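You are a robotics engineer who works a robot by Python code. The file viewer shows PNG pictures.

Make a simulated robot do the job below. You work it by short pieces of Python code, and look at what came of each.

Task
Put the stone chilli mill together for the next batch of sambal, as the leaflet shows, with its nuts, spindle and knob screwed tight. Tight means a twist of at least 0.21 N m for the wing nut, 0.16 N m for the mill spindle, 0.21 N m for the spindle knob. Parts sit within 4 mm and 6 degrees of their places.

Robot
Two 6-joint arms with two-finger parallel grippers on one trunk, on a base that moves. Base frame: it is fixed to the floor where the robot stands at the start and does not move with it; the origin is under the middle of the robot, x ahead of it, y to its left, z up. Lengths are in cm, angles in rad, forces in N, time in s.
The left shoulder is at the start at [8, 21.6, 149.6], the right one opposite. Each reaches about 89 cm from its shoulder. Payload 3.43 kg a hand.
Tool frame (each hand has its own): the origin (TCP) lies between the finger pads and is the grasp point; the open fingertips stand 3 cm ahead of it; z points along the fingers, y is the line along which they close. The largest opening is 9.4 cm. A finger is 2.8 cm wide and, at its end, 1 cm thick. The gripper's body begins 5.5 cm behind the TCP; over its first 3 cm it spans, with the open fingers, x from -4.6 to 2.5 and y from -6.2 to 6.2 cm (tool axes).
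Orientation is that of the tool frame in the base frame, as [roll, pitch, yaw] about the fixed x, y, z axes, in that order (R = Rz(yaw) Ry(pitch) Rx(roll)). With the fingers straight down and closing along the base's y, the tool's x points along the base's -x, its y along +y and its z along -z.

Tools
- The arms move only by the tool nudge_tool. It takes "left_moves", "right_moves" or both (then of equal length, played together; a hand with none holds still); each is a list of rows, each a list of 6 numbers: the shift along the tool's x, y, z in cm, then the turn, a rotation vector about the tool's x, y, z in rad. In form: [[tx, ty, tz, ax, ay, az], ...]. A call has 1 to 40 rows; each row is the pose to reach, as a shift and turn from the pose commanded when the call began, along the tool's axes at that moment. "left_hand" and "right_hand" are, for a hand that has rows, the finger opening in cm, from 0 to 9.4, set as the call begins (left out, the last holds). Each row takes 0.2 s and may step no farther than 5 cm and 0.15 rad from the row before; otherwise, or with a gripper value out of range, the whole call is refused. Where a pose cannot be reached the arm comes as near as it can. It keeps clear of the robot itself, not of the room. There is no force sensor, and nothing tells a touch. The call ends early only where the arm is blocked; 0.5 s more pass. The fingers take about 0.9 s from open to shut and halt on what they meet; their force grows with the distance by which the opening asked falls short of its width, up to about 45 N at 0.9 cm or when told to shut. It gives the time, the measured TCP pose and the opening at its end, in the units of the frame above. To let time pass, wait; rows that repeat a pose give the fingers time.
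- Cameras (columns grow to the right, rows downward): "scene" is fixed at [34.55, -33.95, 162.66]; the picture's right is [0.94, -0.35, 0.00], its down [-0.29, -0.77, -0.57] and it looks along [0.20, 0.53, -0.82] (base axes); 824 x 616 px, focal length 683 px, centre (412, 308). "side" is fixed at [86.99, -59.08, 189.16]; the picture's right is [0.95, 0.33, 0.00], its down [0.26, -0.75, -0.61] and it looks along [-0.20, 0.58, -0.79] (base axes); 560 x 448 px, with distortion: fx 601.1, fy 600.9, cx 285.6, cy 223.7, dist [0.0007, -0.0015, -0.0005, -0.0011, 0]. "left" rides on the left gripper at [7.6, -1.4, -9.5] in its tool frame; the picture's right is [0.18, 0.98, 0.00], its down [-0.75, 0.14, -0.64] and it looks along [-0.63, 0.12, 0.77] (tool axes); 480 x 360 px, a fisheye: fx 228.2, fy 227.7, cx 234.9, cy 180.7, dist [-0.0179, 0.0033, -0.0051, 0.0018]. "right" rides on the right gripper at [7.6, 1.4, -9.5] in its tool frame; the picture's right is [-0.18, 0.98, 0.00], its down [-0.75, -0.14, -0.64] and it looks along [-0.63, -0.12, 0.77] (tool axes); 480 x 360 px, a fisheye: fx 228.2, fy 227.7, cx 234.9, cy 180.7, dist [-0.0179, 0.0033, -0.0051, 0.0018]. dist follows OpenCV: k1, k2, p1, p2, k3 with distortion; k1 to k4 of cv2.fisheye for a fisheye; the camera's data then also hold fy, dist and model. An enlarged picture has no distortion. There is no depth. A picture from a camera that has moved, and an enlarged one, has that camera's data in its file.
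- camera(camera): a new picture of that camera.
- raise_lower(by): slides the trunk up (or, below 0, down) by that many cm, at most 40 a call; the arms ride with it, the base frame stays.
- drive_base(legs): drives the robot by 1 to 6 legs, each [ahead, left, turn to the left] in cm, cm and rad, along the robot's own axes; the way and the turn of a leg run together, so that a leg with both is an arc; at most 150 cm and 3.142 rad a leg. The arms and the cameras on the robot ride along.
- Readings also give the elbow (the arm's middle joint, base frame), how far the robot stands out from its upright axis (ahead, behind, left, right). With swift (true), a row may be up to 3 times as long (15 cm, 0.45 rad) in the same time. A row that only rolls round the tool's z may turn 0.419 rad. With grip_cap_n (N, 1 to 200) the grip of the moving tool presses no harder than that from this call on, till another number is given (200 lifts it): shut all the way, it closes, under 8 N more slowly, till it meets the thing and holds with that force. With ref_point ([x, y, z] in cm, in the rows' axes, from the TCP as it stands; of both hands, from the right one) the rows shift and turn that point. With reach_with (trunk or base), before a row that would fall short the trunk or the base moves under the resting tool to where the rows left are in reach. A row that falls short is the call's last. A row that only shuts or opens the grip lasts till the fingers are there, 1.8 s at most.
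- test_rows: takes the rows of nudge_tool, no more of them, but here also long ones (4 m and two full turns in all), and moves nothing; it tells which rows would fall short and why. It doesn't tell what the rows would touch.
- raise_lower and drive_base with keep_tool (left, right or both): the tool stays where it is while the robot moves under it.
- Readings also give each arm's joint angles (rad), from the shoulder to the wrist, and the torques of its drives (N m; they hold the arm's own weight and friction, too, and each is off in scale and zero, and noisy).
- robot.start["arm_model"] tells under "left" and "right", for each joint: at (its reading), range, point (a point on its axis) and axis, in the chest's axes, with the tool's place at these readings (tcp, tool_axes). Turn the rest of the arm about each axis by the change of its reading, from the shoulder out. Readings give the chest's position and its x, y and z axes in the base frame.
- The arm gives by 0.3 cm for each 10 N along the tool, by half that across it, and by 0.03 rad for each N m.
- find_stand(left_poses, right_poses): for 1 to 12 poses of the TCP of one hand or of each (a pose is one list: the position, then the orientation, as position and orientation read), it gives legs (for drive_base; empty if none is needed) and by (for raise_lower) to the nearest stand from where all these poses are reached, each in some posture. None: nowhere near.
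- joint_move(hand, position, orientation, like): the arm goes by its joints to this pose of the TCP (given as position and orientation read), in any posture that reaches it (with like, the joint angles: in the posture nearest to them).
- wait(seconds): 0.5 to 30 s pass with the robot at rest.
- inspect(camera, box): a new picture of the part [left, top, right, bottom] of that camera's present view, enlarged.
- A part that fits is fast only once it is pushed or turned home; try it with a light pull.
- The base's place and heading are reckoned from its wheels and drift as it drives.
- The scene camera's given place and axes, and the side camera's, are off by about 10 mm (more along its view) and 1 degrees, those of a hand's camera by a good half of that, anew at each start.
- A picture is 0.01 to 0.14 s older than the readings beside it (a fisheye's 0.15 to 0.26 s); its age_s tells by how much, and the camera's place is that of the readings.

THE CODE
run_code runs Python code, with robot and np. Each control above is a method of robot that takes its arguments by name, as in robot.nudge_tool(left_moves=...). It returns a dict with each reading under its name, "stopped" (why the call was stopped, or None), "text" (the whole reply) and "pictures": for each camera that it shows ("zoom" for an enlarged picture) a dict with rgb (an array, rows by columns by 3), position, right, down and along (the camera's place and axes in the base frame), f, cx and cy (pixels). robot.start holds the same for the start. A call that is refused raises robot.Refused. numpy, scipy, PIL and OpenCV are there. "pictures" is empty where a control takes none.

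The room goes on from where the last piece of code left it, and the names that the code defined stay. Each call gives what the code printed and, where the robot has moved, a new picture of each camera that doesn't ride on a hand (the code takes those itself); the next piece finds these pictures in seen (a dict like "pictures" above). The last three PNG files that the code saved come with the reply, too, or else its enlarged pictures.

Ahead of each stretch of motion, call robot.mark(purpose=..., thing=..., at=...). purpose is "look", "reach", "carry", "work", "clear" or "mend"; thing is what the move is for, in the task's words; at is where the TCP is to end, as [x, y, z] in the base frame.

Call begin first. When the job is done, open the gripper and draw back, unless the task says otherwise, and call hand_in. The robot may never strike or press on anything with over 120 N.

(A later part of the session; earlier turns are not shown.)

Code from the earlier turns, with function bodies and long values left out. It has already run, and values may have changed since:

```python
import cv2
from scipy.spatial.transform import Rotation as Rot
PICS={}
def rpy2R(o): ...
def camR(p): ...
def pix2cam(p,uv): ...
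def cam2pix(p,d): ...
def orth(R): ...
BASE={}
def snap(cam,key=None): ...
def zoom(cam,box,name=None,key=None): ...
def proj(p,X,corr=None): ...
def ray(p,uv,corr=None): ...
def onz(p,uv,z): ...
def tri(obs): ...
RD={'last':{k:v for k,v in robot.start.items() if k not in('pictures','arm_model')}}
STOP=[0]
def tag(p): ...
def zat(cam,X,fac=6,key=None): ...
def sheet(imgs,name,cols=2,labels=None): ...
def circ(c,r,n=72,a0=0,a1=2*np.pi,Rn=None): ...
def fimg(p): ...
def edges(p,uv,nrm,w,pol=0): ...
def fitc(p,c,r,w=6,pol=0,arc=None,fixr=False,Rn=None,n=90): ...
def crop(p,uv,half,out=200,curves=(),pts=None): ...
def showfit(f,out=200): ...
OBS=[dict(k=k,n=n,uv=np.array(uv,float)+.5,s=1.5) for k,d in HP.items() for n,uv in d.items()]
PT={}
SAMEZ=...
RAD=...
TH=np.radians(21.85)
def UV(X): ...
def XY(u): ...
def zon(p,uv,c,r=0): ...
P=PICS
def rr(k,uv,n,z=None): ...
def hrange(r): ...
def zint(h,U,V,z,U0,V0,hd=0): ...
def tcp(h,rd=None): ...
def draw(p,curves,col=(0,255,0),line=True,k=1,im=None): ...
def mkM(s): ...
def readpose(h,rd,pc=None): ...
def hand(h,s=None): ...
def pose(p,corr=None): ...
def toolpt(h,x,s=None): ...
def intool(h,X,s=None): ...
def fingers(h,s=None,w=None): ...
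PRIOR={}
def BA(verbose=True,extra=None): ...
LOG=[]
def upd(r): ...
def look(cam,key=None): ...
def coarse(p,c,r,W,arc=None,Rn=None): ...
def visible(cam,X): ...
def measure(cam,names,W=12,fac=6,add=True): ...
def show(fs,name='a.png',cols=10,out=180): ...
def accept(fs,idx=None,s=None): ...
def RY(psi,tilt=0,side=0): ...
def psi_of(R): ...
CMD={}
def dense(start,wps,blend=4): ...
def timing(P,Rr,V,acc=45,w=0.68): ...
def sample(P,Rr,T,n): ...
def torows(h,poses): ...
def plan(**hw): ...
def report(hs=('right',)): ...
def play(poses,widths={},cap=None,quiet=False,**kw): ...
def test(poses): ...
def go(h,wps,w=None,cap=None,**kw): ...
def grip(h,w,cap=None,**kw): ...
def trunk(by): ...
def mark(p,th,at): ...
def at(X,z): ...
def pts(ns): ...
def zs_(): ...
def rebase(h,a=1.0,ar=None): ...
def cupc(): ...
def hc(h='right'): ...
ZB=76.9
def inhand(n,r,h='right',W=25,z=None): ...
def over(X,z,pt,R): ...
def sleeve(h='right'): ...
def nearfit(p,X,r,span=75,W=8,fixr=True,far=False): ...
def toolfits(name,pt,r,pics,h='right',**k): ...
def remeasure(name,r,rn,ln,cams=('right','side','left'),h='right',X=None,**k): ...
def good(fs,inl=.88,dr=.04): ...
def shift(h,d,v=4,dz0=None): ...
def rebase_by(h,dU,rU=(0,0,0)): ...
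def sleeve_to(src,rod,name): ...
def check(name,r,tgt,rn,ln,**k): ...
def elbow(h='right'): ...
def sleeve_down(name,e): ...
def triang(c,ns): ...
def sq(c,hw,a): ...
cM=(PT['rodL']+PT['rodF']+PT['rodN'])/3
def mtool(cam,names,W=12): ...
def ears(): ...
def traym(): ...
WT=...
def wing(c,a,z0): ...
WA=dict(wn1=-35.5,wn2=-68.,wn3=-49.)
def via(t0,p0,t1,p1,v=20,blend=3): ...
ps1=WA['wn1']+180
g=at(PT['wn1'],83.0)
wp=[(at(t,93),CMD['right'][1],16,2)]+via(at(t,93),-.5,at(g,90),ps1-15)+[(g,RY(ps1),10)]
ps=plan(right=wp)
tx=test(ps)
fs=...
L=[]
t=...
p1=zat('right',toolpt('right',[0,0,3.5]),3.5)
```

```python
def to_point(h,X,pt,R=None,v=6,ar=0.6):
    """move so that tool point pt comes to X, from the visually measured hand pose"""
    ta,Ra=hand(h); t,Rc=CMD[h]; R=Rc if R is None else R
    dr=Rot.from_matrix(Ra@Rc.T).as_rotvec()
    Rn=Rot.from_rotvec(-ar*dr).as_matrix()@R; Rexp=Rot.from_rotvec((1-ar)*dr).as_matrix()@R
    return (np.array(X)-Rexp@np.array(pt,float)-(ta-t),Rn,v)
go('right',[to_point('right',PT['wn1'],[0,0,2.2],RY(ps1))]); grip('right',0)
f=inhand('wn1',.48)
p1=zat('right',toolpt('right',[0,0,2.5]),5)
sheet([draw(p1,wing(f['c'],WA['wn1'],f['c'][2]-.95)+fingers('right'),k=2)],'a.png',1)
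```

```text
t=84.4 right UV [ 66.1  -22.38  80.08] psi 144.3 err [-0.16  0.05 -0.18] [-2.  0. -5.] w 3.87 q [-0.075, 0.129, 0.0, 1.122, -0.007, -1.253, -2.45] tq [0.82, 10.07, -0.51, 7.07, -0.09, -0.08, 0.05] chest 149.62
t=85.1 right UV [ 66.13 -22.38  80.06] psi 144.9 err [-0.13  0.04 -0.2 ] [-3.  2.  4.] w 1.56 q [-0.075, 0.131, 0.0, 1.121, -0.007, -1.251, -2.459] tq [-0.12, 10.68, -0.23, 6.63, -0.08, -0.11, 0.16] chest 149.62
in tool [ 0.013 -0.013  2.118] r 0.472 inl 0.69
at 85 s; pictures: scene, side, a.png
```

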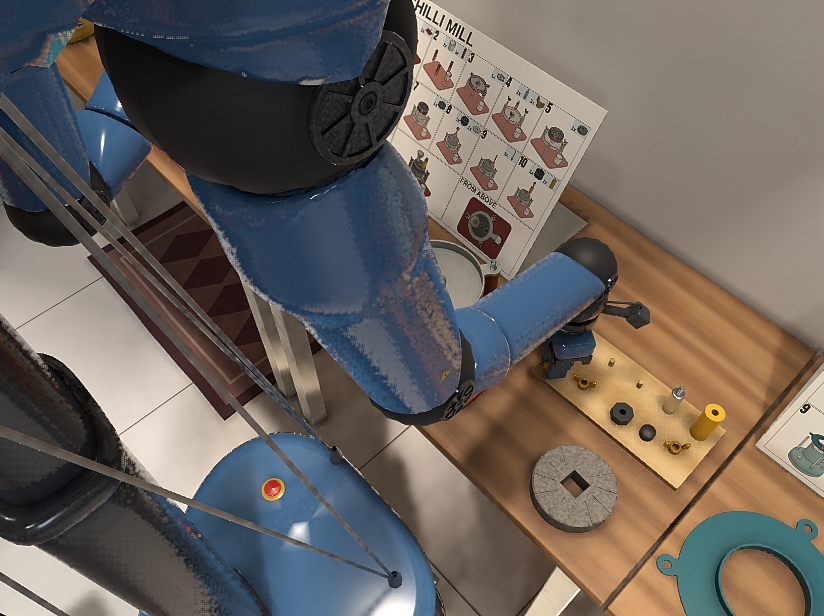

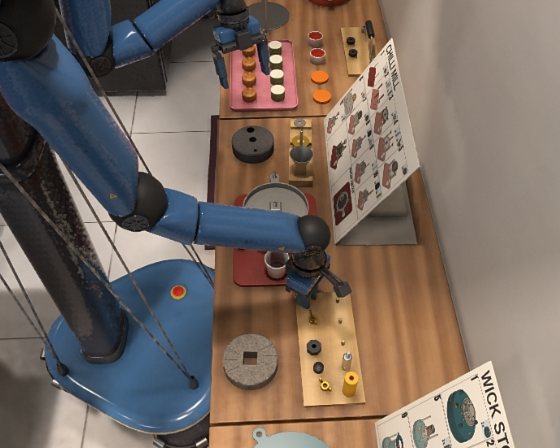

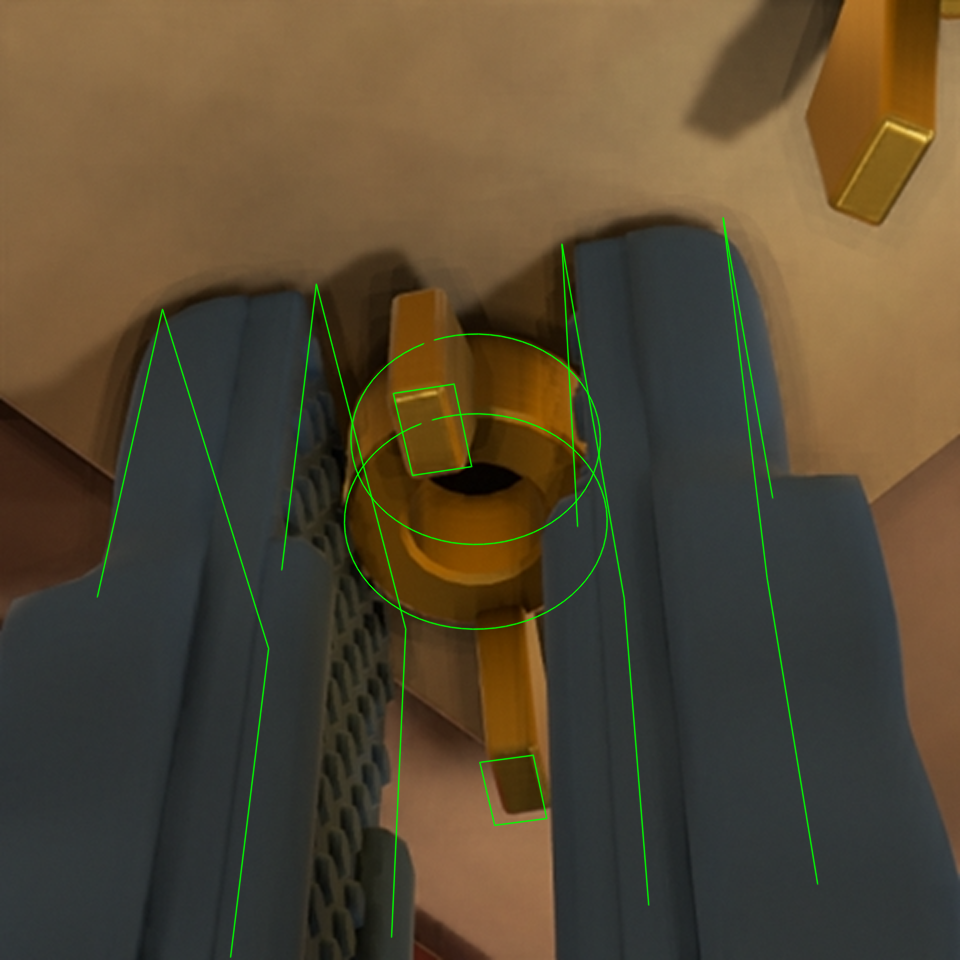

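```python
NUT=np.array([0.015,-0.01,2.15])
PSI=205.
g=over(PT['rodL'],87.16+.5+.95,NUT,RY(PSI))+XY([.1,0,.1]); t=CMD['right'][0]
mark('carry','wing nut',g)
wp=[(at(t,94),RY(ps1+10),18,4),(at(g,94),RY(PSI),20,2),(g,RY(PSI),6)]
ps=plan(right=wp); tx=test(ps); assert 'short' not in tx,tx; play(ps)
PT['@Rn1']=NUT.copy(); RAD['@Rn1']=.48; PRIOR['@Rn1']=(NUT.copy(),.05)
fs=mtool('right',['@Rn1'])+measure('right',['stud2','rodN','rodF','uc','small','feed','cup2'],W=25)+measure('left',['rodL','uc','small','feed'],W=8)
show(fs,cols=10); look('side')
pp=[zat('right',PT['rodL']),zat('left',PT['rodL']),zat('side',PT['rodL'])]
def nutc(h='right'): return [circ(toolpt(h,NUT+[0,0,.95]),.83),circ(toolpt(h,NUT),.83)]
sheet([draw(p,nutc()+[circ(PT['rodL'],.3),circ(at(PT['rodL'],85.52),.535)],k=1.14) for p in pp],'b.png',3)
```

```text
t=88.6 right UV [60.22  6.24 90.83] psi -155.2 err [-0.14  0.24 -0.03] [ 0.  6. -4.] w 1.56 q [-0.782, 0.243, 0.0, 1.321, 0.003, -1.566, -2.801] tq [-0.03, 13.0, 0.28, 7.57, -0.11, -0.17, 0.1] chest 149.62
at 89 s; pictures: scene, side, a.png, b.png
```

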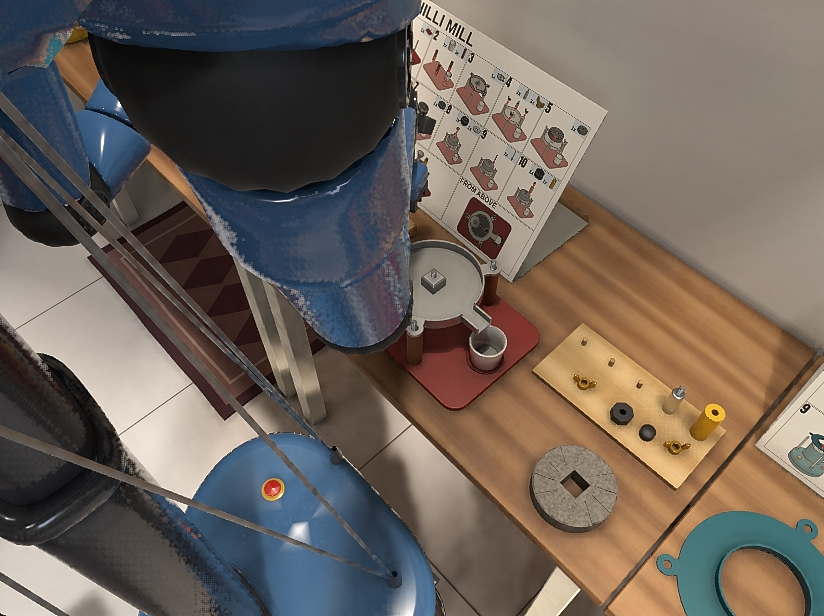

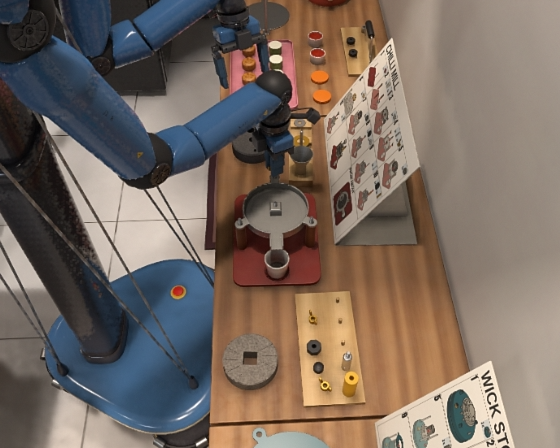

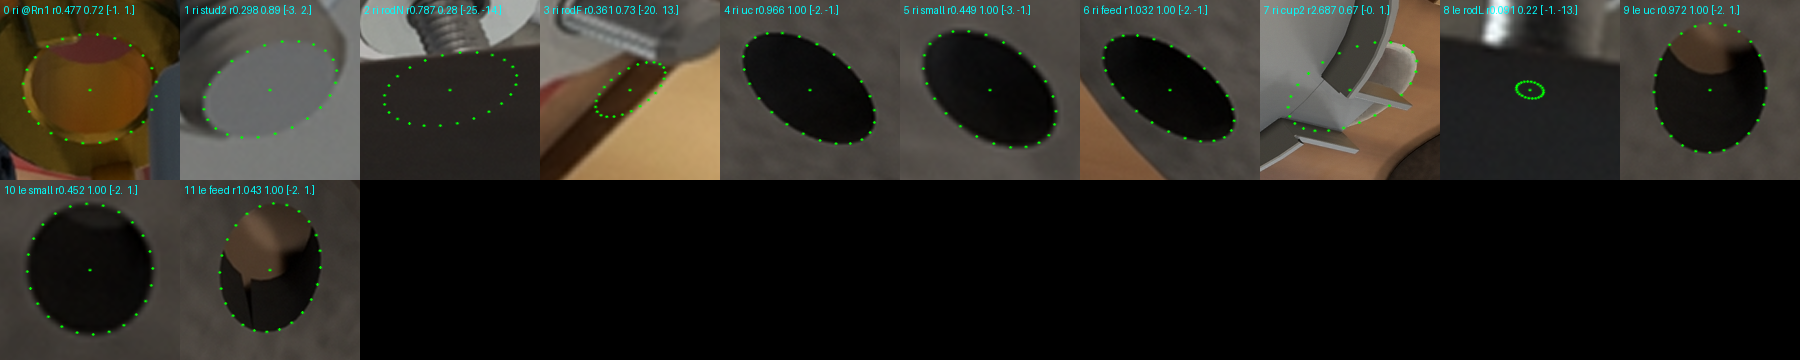

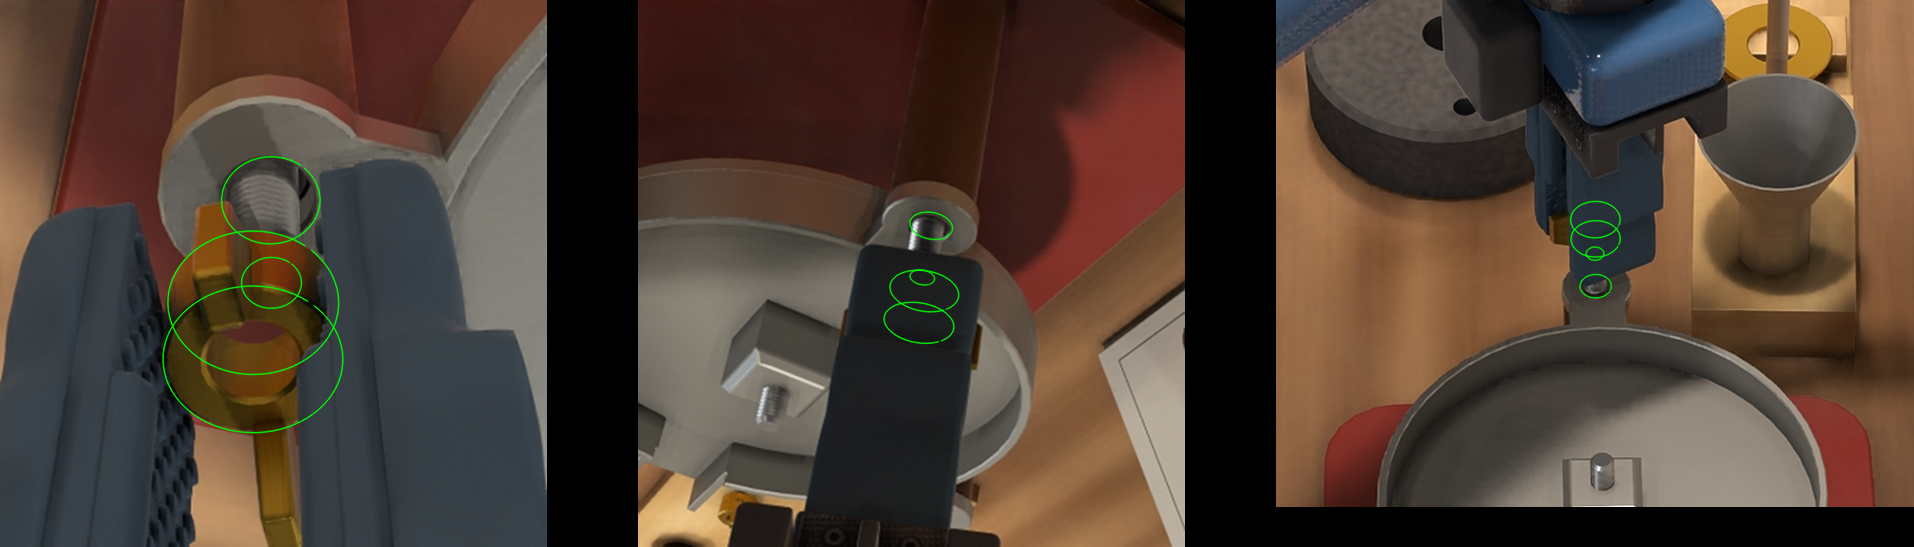

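```python
accept(fs,[1,4,5,6,9,10,11]); accept(fs,[0],s=1.5)
for k in 'LNF':
    PT['e'+k]=at(PT['rod'+k],85.52)+XY([.02,-.03,0]); RAD['e'+k]=1.1
SAMEZ.append(['eL','eN','eF'])
def earfit(cam,k,span=95,W=8):
    if BASE[cam].get('stop')!=STOP[0]: look(cam)
    X=PT['e'+k]; p=zat(cam,X); a=np.arctan2(*(X-PT['stud2'])[[1,0]]); arc=(a-np.radians(span),a+np.radians(span))
    f=fitc(p,coarse(p,X,1.08,W,arc),1.08,w=3,arc=arc); 
    if f: f['n']='e'+k; f['d']=f['uv']-proj(p,X)[0]
    return f
f2=measure('scene',['stud2','rodN','rodF'],W=5)+measure('side',['stud2','rodN','rodF'],W=5)+[earfit(c,k,120) for c,k in[('scene','N'),('scene','F'),('side','N'),('side','F'),('left','L'),('right','L')]]
show(f2,cols=6,out=260)
```

```text
at 89 s; pictures: a.png
```

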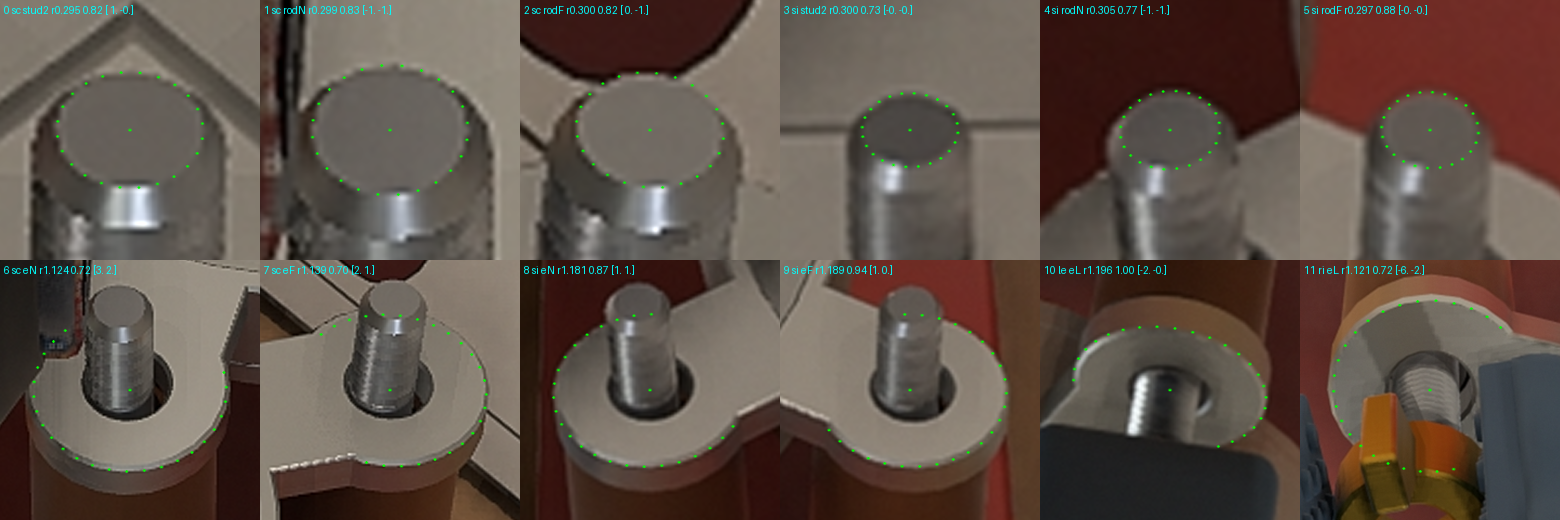

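```python
accept(f2,range(6),s=.7); accept(f2,range(6,12),s=2); BA(False); hc(); pts(['eL','eN','eF','stud2','rodL','rodN','rodF'])
e=toolpt('right',PT['@Rn1']+[0,0,.95])-PT['rodL']; print(PT['@Rn1'],UV(e))
shift('right',[-e[0],-e[1],-e[2]-.3],1.5,-.15)
def nutm(n,tgt,rn,show_=True):
    fs=mtool('right',[n])+measure('right',rn,W=18)
    if show_: show(fs,cols=10)
    accept(fs,[i for i in good(fs,.8) if fs[i]['n']!=n]); accept(fs,[0] if fs[0]['inl']>.6 else [],s=1.5); BA(False); hc()
    e=toolpt('right',PT[n]+[0,0,.95])-tgt; print(PT[n],'nut bottom - tip',UV(e),'d',fs[0]['d']); return e
e=nutm('@Rn1',PT['rodL'],['stud2','uc','small','feed'])
```

```text
hand-cmd right [-0.045  0.13  -0.084] [ 0.7  4.3 -1.6]
eL UV [60.297  5.987 85.503] [0.041 0.044 0.066]
eN UV [52.39  -7.51  85.504] [0.048 0.063 0.067]
eF UV [67.959 -7.632 85.504] [0.05  0.066 0.067]
stud2 UV [60.234 -3.022 87.147] [0.025 0.028 0.038]
rodL UV [60.267  6.015 87.165] [0.023 0.023 0.03 ]
rodN UV [52.341 -7.404 87.17 ] [0.026 0.026 0.032]
rodF UV [67.915 -7.557 87.163] [0.024 0.024 0.032]
[ 0.007 -0.016  2.144] [0.036 0.13  0.517]
t=89.7 right UV [60.31  5.81 90.1 ] psi -155.2 err [-0.02 -0.05  0.06] [ 0.  6. -4.] w 1.56 q [-0.778, 0.241, 0.0, 1.3, 0.003, -1.543, -2.805] tq [0.83, 12.23, -0.19, 7.09, -0.16, -0.19, 0.06] chest 149.62
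hand-cmd right [0.016 0.08  0.107] [ 2.   4.9 -2.8]
[ 0.007 -0.018  2.144] nut bottom - tip [ 0.059 -0.045 -0.109] d [ 0.975 -0.079]
at 90 s; pictures: scene, side, a.png
```

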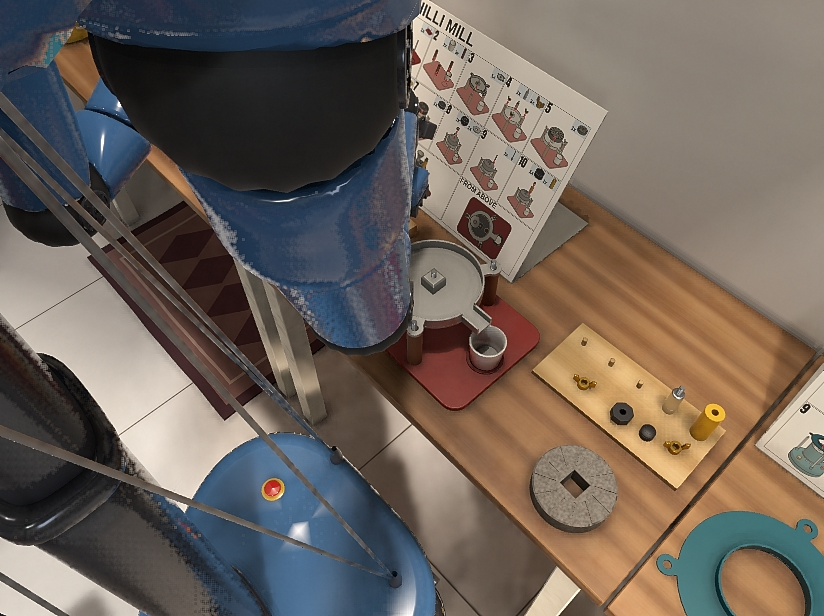

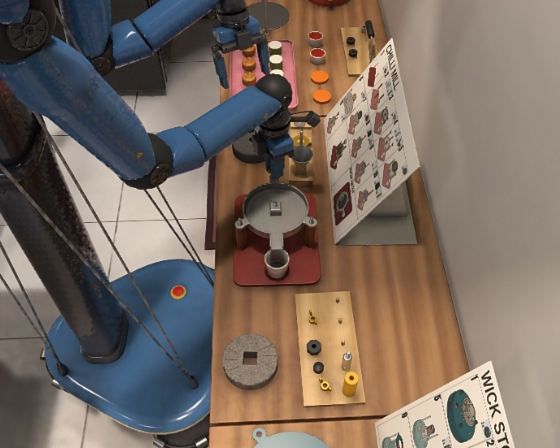

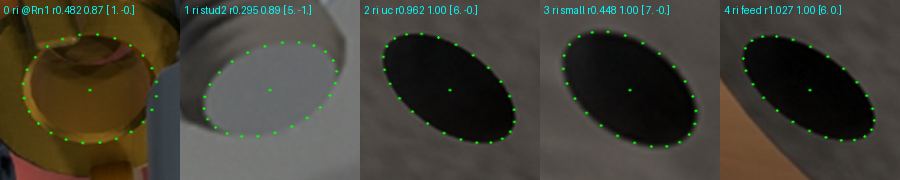

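```python
shift('right',[-.6*e[0],-.6*e[1],-.4],1.5)
e=nutm('@Rn1',PT['rodL'],['stud2','uc','small','feed'])
```

```text
t=90.4 right UV [60.42  5.97 89.57] psi -155.2 err [ 0.13  0.08 -0.07] [ 0.  6. -4.] w 1.56 q [-0.78, 0.244, 0.0, 1.281, 0.003, -1.527, -2.805] tq [0.26, 13.4, -0.16, 7.15, -0.13, 0.0, 0.12] chest 149.62
hand-cmd right [0.049 0.036 0.004] [ 1.5  4.8 -2.9]
[ 0.006 -0.017  2.143] nut bottom - tip [ 0.058 -0.054 -0.607] d [ 0.148 -0.264]
at 90 s; pictures: scene, side, a.png
```

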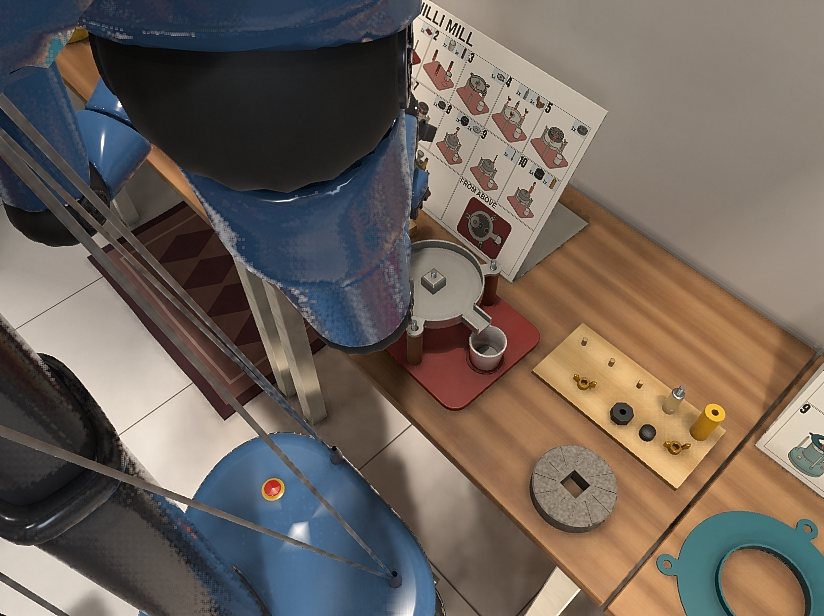

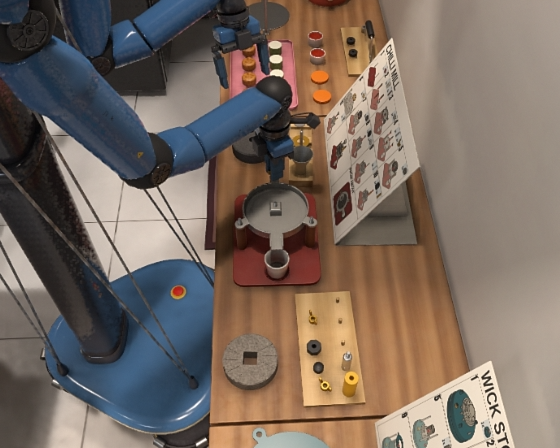

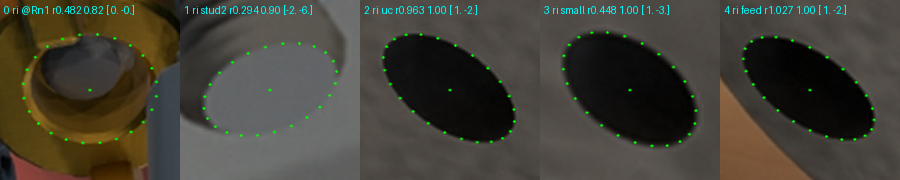

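```python
shift('right',[-.5*e[0],-.5*e[1],-.75],1.5)
e=nutm('@Rn1',PT['rodL'],['stud2','uc','small','feed'])
```

```text
t=91.3 right UV [60.21  6.05 89.19] psi -155.3 err [-0.06  0.13  0.3 ] [ 2.  1. -6.] w 1.56 q [-0.782, 0.246, 0.0, 1.262, 0.003, -1.508, -2.803] tq [0.15, 10.42, -0.02, 4.74, -0.01, -0.3, -0.01] chest 149.52
hand-cmd right [0.012 0.059 0.178] [ 3.2  1.1 -3.2]
[ 0.008 -0.015  2.144] nut bottom - tip [ 0.002 -0.001 -1.179] d [-0.033 -0.925]
at 91 s; pictures: scene, side, a.png
```

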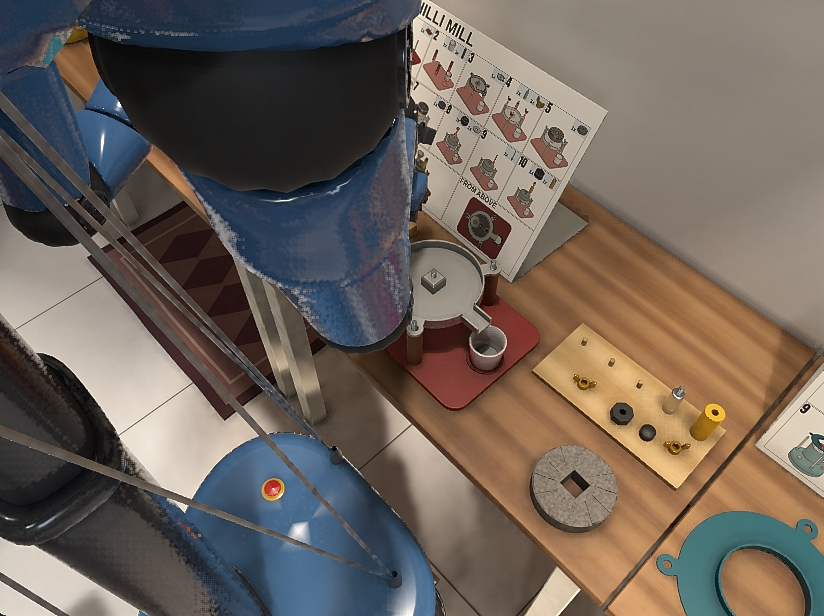

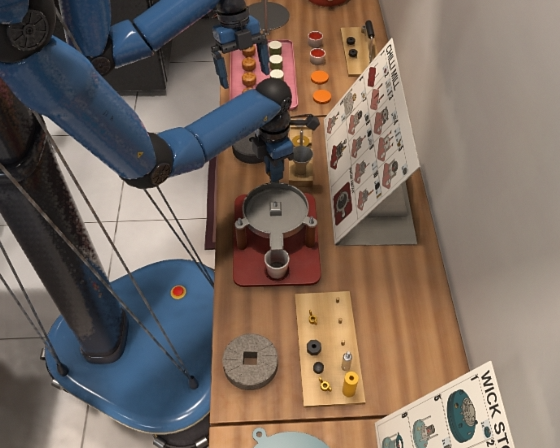

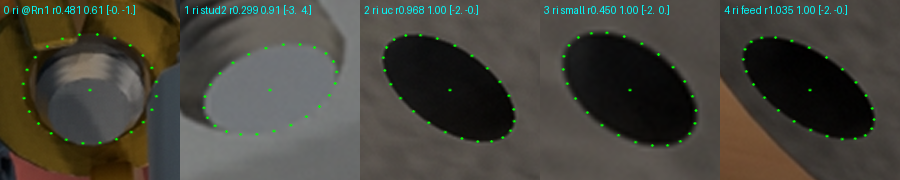

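```python
def roll(h,deg,w=None,cap=None,dz=0,dxy=(0,0,0),step=0.41,quiet=False):
    """turn about the tool's z (positive = clockwise from above), eased; dz down"""
    a=np.radians(deg); n=int(np.ceil(abs(a)/step))+(1 if abs(a)>1 else 0)
    wts=np.ones(n)
    if abs(a)>1: wts[0]=wts[-1]=.5
    s=np.cumsum(wts)/wts.sum(); t,R=CMD[h]; d=np.array(dxy,float)+[0,0,-dz]; dl=R.T@d
    rows=[[*(dl*k).round(5).tolist(),0,0,round(float(a*k),5)] for k in s]
    kw={h+'_moves':rows}
    if w is not None: kw[h+'_hand']=float(w)
    if cap: kw['grip_cap_n']=cap
    if np.linalg.norm(d)>0 and abs(a)/n>.14: kw['swift']=True
    r=robot.nudge_tool(**kw); CMD[h]=(t+d,R@Rot.from_rotvec([0,0,a]).as_matrix()); upd(r); RD['text']=r['text']
    if not quiet: report([h])
    if r.get('stopped'): print(r['text']); raise RuntimeError('stopped')
    return r
mark('work','wing nut',CMD['right'][0])
roll('right',270)
e=nutm('@Rn1',PT['rodL'],['stud2','uc','small','feed','rodN','rodF','pin','fun'])
p1=zat('right',toolpt('right',[0,0,2.5]),5); look('left'); look('side')
sheet([draw(p,nutc()+[circ(PT['rodL'],.3),circ(PT['eL'],1.15)],k=1.14) for p in(p1,zat('left',PT['rodL']),zat('side',PT['rodL']))],'b.png',3)
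```

```text
t=94.2 right UV [60.24  6.02 89.13] psi -64.9 err [-0.02  0.1   0.24] [ 2. -1.  3.] w 1.56 q [-0.782, 0.243, 0.0, 1.265, 0.0, -1.504, 1.906] tq [0.68, 11.53, 0.21, 6.45, -0.03, -0.48, 0.13] chest 149.56
hand-cmd right [0.003 0.108 0.134] [ 3.2 -0.7  3.1]
[ 0.006 -0.018  2.143] nut bottom - tip [-0.019  0.027 -1.225] d [-7.386  7.145]
at 94 s; pictures: scene, side, a.png, b.png
```

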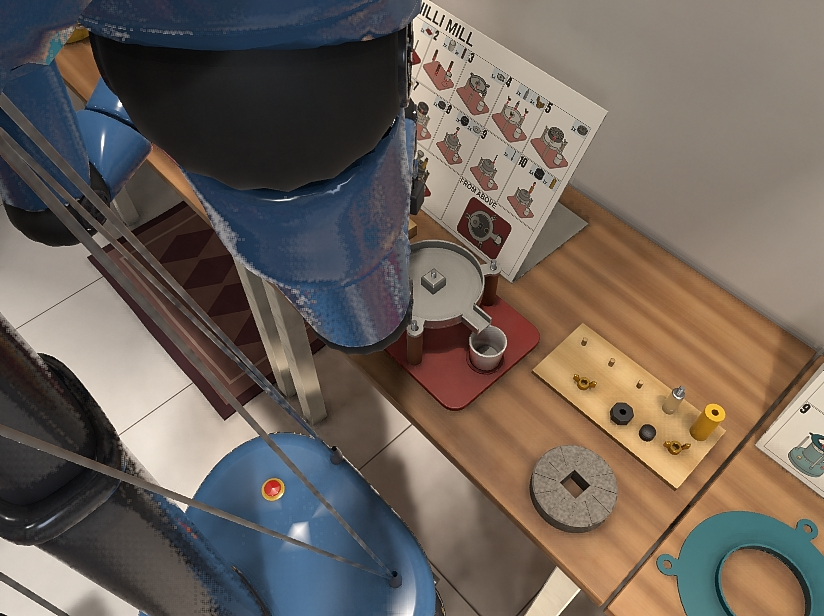

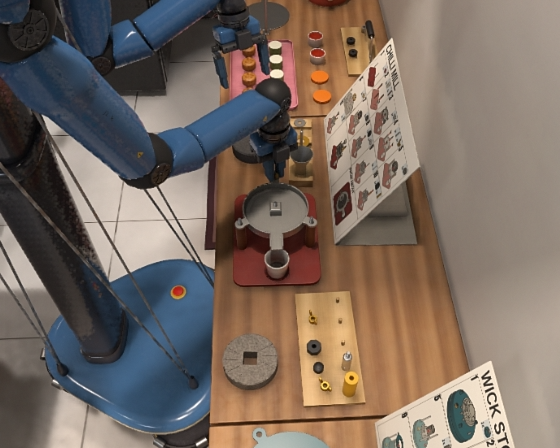

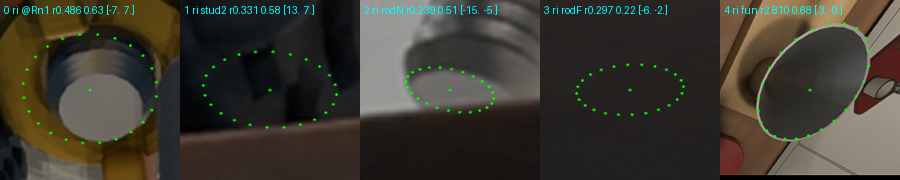

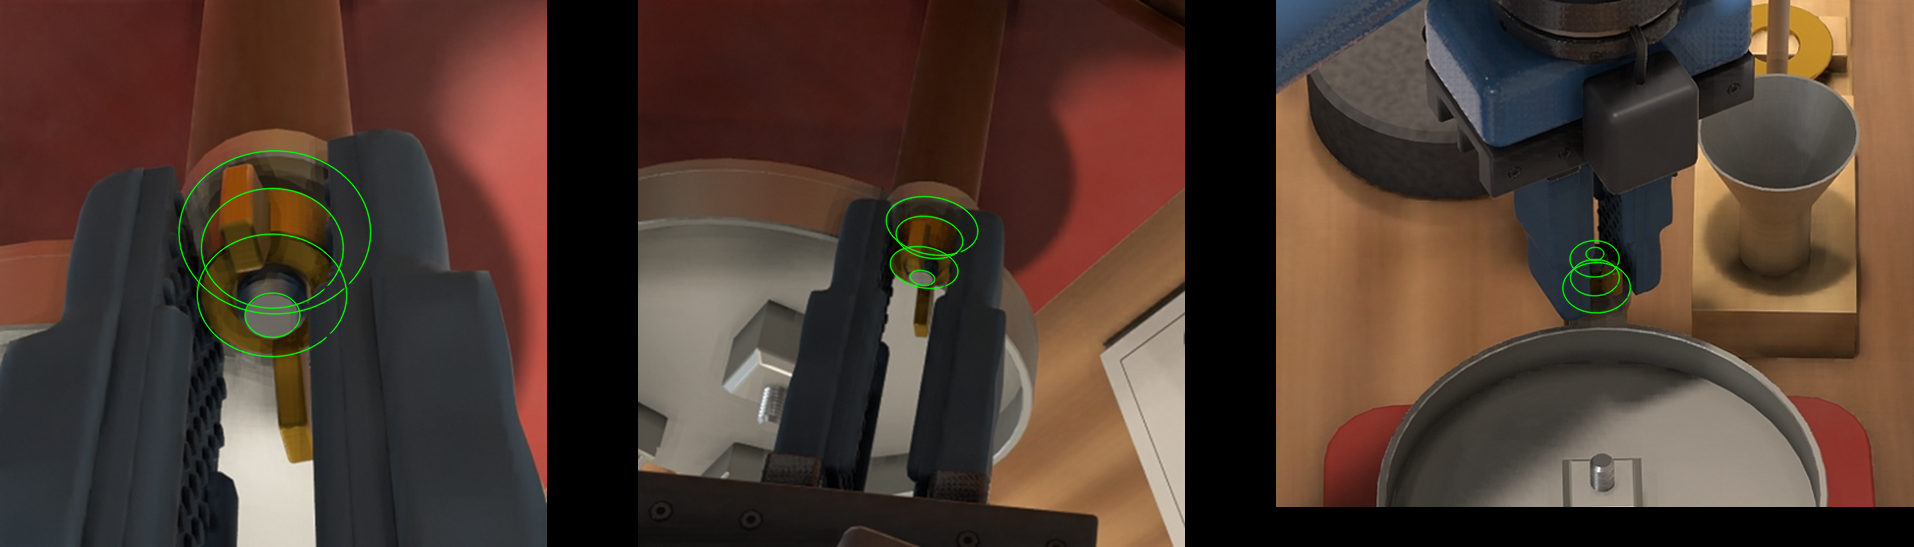

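```python
OBS[:]=[o for o in OBS if not(o['n']=='@Rn1' and o['k']==fs[0]['p']['key'])]
last=[o for o in OBS if o['n']=='@Rn1'][-1]; OBS.remove(last)
def axisz(p,X,r,x0=0.,W=15,h='right'):
    f=fitc(p,coarse(p,X,r,W),r,w=3); t,d=ray(p,f['uv']); th,Rh=hand(h,p['stop']); a=(t-th)@Rh; b=d[0]@Rh
    s=(x0-a[0])/b[0]; f['n']='tip'; return a+s*b,f
ks=[k for k,p in PICS.items() if p['cam']=='right' and p.get('stop')==STOP[0]-1 and p['rgb'].shape[0]==480]
out=[]
for p in(PICS[ks[0]],p1):
    X,f=axisz(p,PT['rodL'],.3,.006); print(p['stop'],X,f['r'],f['inl']); out.append(f)
show(out,out=300)
```

```text
51 [ 0.006 -0.017  1.89 ] 0.29658200557284764 0.9111111111111111
52 [ 0.006 -0.011  1.799] 0.29837326970156214 0.9333333333333333
at 94 s; pictures: a.png
```

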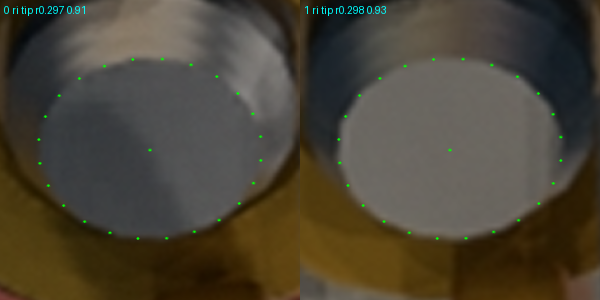

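```python
def roll(h,deg,w=None,cap=None,hold=0,step=0.415,quiet=False,ref=None):
    a=np.radians(deg); big=abs(a)>1; n=int(np.ceil(abs(a)/step+(0.9 if big else 0)-1e-9)); n=max(n,1)
    wts=np.ones(n)
    if big: wts[0]=wts[-1]=.55
    s=np.cumsum(wts)/wts.sum(); t,R=CMD[h]
    kw={h+'_moves':[[0]*6]*hold+[[0,0,0,0,0,round(float(a*k),5)] for k in s]}
    if w is not None: kw[h+'_hand']=float(w)
    if cap: kw['grip_cap_n']=cap
    Rn=R@Rot.from_rotvec([0,0,a]).as_matrix()
    if ref is not None: kw['ref_point']=[float(v) for v in ref]; t=t+R@ref-Rn@ref
    t0=RD['last']['clock']; r=robot.nudge_tool(**kw); CMD[h]=(t,Rn); upd(r); RD['text']=r['text']
    rd=RD['last']
    if not quiet: print(f"t={rd['clock']} (+{rd['clock']-t0:.1f}, {n+hold} rows) roll {deg} UV",UV(rd[h+'_position']).round(2),'w',rd[h+'_gripper_width'],'q7',rd[h+'_joint angles'][6],'tq',rd[h+'_joint torques'])
    if r.get('stopped'): print(r['text']); raise RuntimeError('stopped')
    return r
def view(X,h='right',fac=5,k=1):
    look(h); p=zat(h,X,fac); return p
roll('right',-270,w=4.4,hold=3); pa=view(PT['rodL'],fac=4)
grip('right',0,cap=12); pb=view(PT['rodL'],fac=4)
roll('right',270); pc=view(PT['rodL'],fac=4)
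sheet([pa,pb,pc],'a.png',3)
```

```text
t=98.5 (+4.3, 16 rows) roll -270 UV [60.23  5.91 88.94] w 4.38 q7 -2.81 tq [0.12, 13.33, -0.31, 6.74, -0.09, -0.11, 0.08]
t=99.9 right UV [60.17  5.9  88.92] psi -154.9 err [-0.09 -0.02  0.03] [2. 4. 1.] w 3.23 q [-0.78, 0.248, 0.0, 1.251, 0.005, -1.501, -2.81] tq [0.03, 12.91, -0.09, 7.56, -0.22, 0.0, 0.12] chest 149.6
t=102.9 (+3.0, 13 rows) roll 270 UV [60.24  5.88 88.74] w 3.23 q7 1.911 tq [-0.33, 12.66, -0.16, 7.99, 0.23, -0.68, 0.1]
at 103 s; pictures: scene, side, a.png
```

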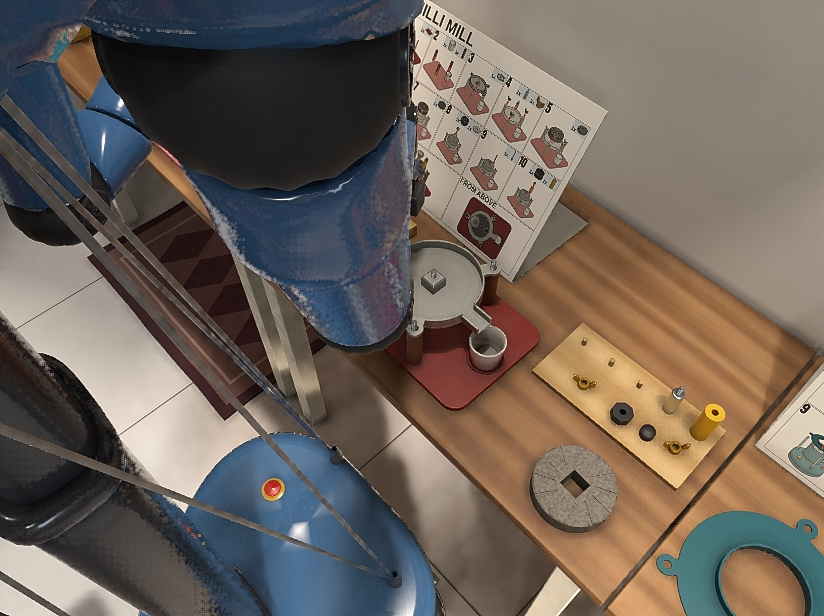

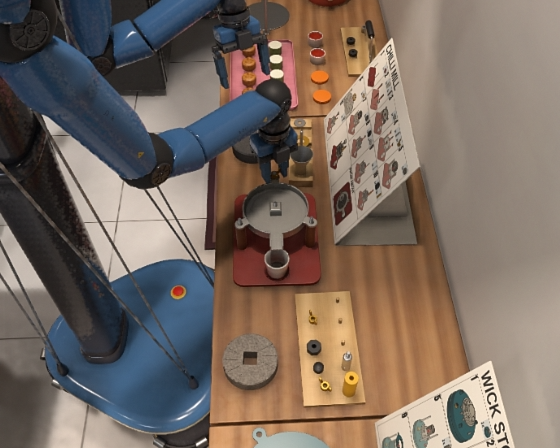

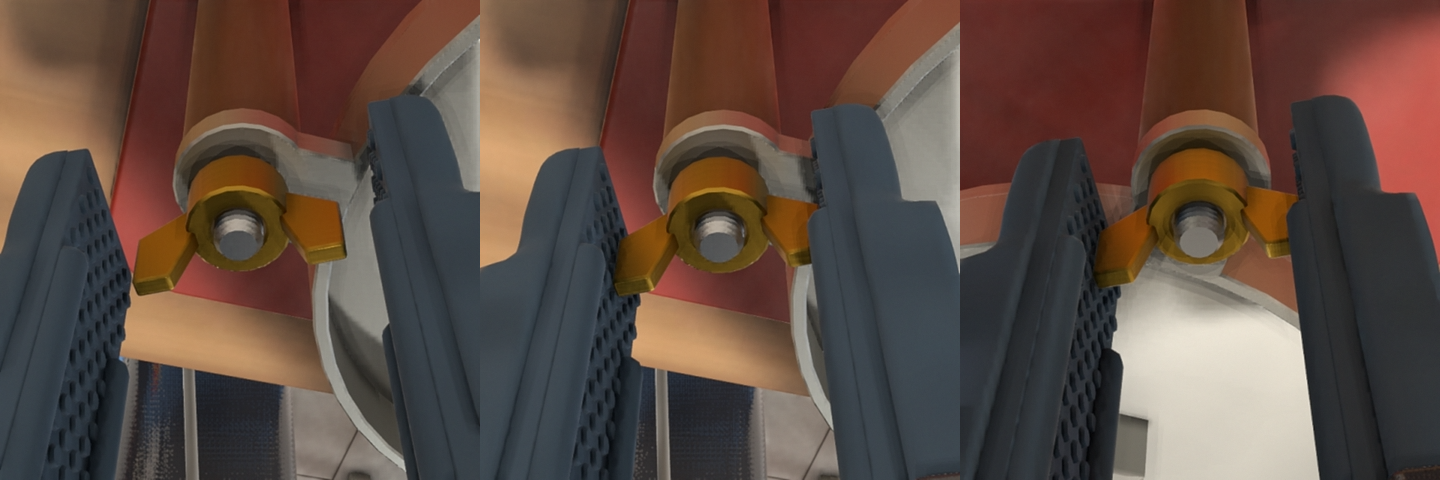

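```python
def vline(p,uv,X):
    t,d=ray(p,uv); d=d[0]; e=d[:2]/np.linalg.norm(d[:2]); s=(X[:2]-t[:2])@e/np.linalg.norm(d[:2]); return t+s*d
def nutdepth(n,guess,h='right'):
    look(h); p=zat(h,PT[n]); f=fitc(p,coarse(p,PT[n],.3,22),.3,w=3); X=f['c']
    R,t=pose(p); a=np.arctan2(t[1]-X[1],t[0]-X[0]); arc=(a-1.3,a+1.3); best=None
    for dz in np.arange(-.12,.121,.04):
        g=fitc(p,X-[0,0,guess+dz],.475,w=2.5,arc=arc,fixr=True)
        if g and(best is None or g['inl']>best['inl']): best=g
    Y=vline(p,best['uv'],X); d=X[2]-Y[2]
    print('  tip in tool',intool(h,X).round(2),'nut top below tip %.3f (inl %.2f %.2f)'%(d,f['inl'],best['inl']))
    im=draw(p,[circ(X,.3),circ(Y,.475),circ(Y,.83)]); return d,im
L=[]; d,im=nutdepth('rodL',.44); L.append(im)
def stroke(n,deg=270,back=270,cap=12,guess=.5):
    roll('right',-back,w=4.4,hold=1); grip('right',0,cap=cap,quiet=True); roll('right',deg); return nutdepth(n,guess)
d,im=stroke('rodL',guess=d+.094); L.append(im)
if RD['last']['right_joint torques'][6]<.22: d,im=stroke('rodL',guess=d+.094); L.append(im)
sheet(L,'a.png',3)
```

```text
tip in tool [ 0.04 -0.01  1.53] nut top below tip 0.455 (inl 0.94 0.83)
t=106.4 (+3.5, 14 rows) roll -270 UV [60.28  5.95 88.92] w 4.43 q7 -2.805 tq [0.34, 13.26, -0.08, 6.88, -0.05, -0.2, 0.1]
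t=111.9 (+3.0, 13 rows) roll 270 UV [60.32  6.   88.85] w 1.51 q7 1.911 tq [-0.89, 12.14, -0.5, 7.44, 0.42, -0.42, 0.16]
  tip in tool [ 0.01 -0.02  1.68] nut top below tip 0.563 (inl 0.94 0.76)
t=115.6 (+3.7, 14 rows) roll -270 UV [60.1   5.95 88.93] w 4.43 q7 -2.806 tq [0.25, 12.6, -0.13, 6.69, -0.07, -0.05, 0.17]
t=119.9 (+3.0, 13 rows) roll 270 UV [60.18  5.91 88.87] w 1.51 q7 1.908 tq [0.83, 11.85, 0.0, 7.52, 0.14, -0.65, 0.14]
  tip in tool [-0.03 -0.03  1.68] nut top below tip 0.600 (inl 0.90 0.83)
at 120 s; pictures: scene, side, a.png
```

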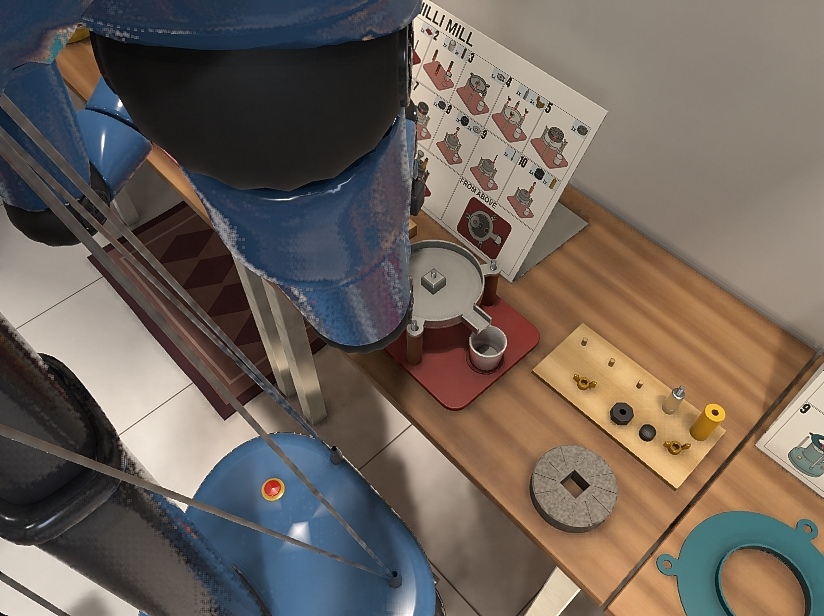

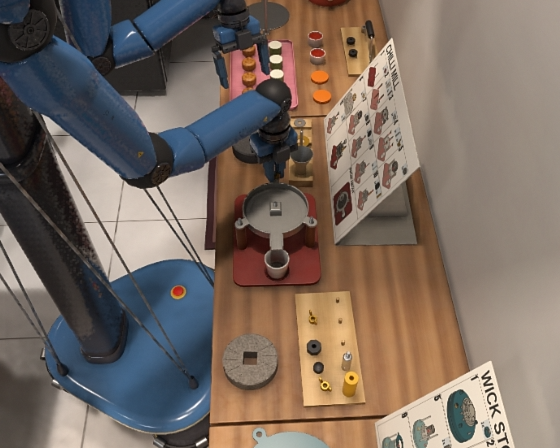

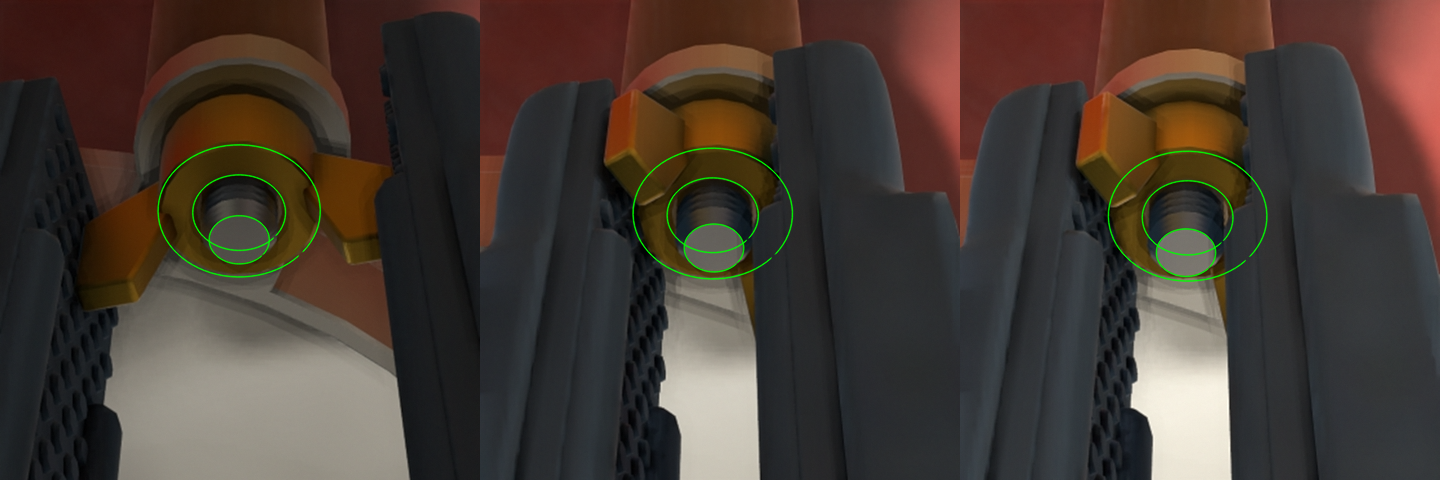

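```python
def tq7(h='right'): return RD['last'][h+'_joint torques'][6]
def wid(h='right'): return RD['last'][h+'_gripper_width']
print('baseline q7 torque',np.mean([l['right_joint torques'][6] for l in LOG[:45]]),np.std([l['right_joint torques'][6] for l in LOG[:45]]))
roll('right',55); d,im=nutdepth('rodL',.63); L=[im]
if tq7()<.25 and wid()<1.62:
    roll('right',-200,w=4.0,hold=1); grip('right',0,cap=15); L.append(view(PT['rodL'],fac=6)['rgb'])
    roll('right',100); d,im=nutdepth('rodL',.66); L.append(im)
sheet(L,'a.png',3)
```

```text
baseline q7 torque 0.07888888888888887 0.045422570122607656
t=120.9 (+1.0, 3 rows) roll 55 UV [60.16  5.9  88.86] w 1.51 q7 2.868 tq [0.28, 13.03, -0.08, 8.03, -0.17, -0.12, 0.19]
  tip in tool [-0.03 -0.03  1.67] nut top below tip 0.621 (inl 0.98 0.71)
t=123.9 (+3.0, 11 rows) roll -200 UV [60.16  5.95 88.92] w 4.03 q7 -0.623 tq [0.09, 13.29, -0.2, 6.61, -0.02, -0.12, 0.09]
t=126.4 right UV [60.26  5.85 88.89] psi 79.9 err [-0.   -0.06 -0.  ] [ 2.  4. -1.] w 1.64 q [-0.78, 0.246, 0.0, 1.255, 0.003, -1.503, -0.623] tq [0.45, 12.73, -0.17, 7.12, -0.1, -0.02, -0.02] chest 149.55
t=128.1 (+1.7, 6 rows) roll 100 UV [60.11  6.05 88.87] w 1.53 q7 1.117 tq [0.34, 13.83, -0.39, 8.49, -0.1, -0.1, 0.36]
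  tip in tool [-0.05 -0.01  1.66] nut top below tip 0.635 (inl 1.00 0.86)
at 128 s; pictures: scene, side, a.png
```

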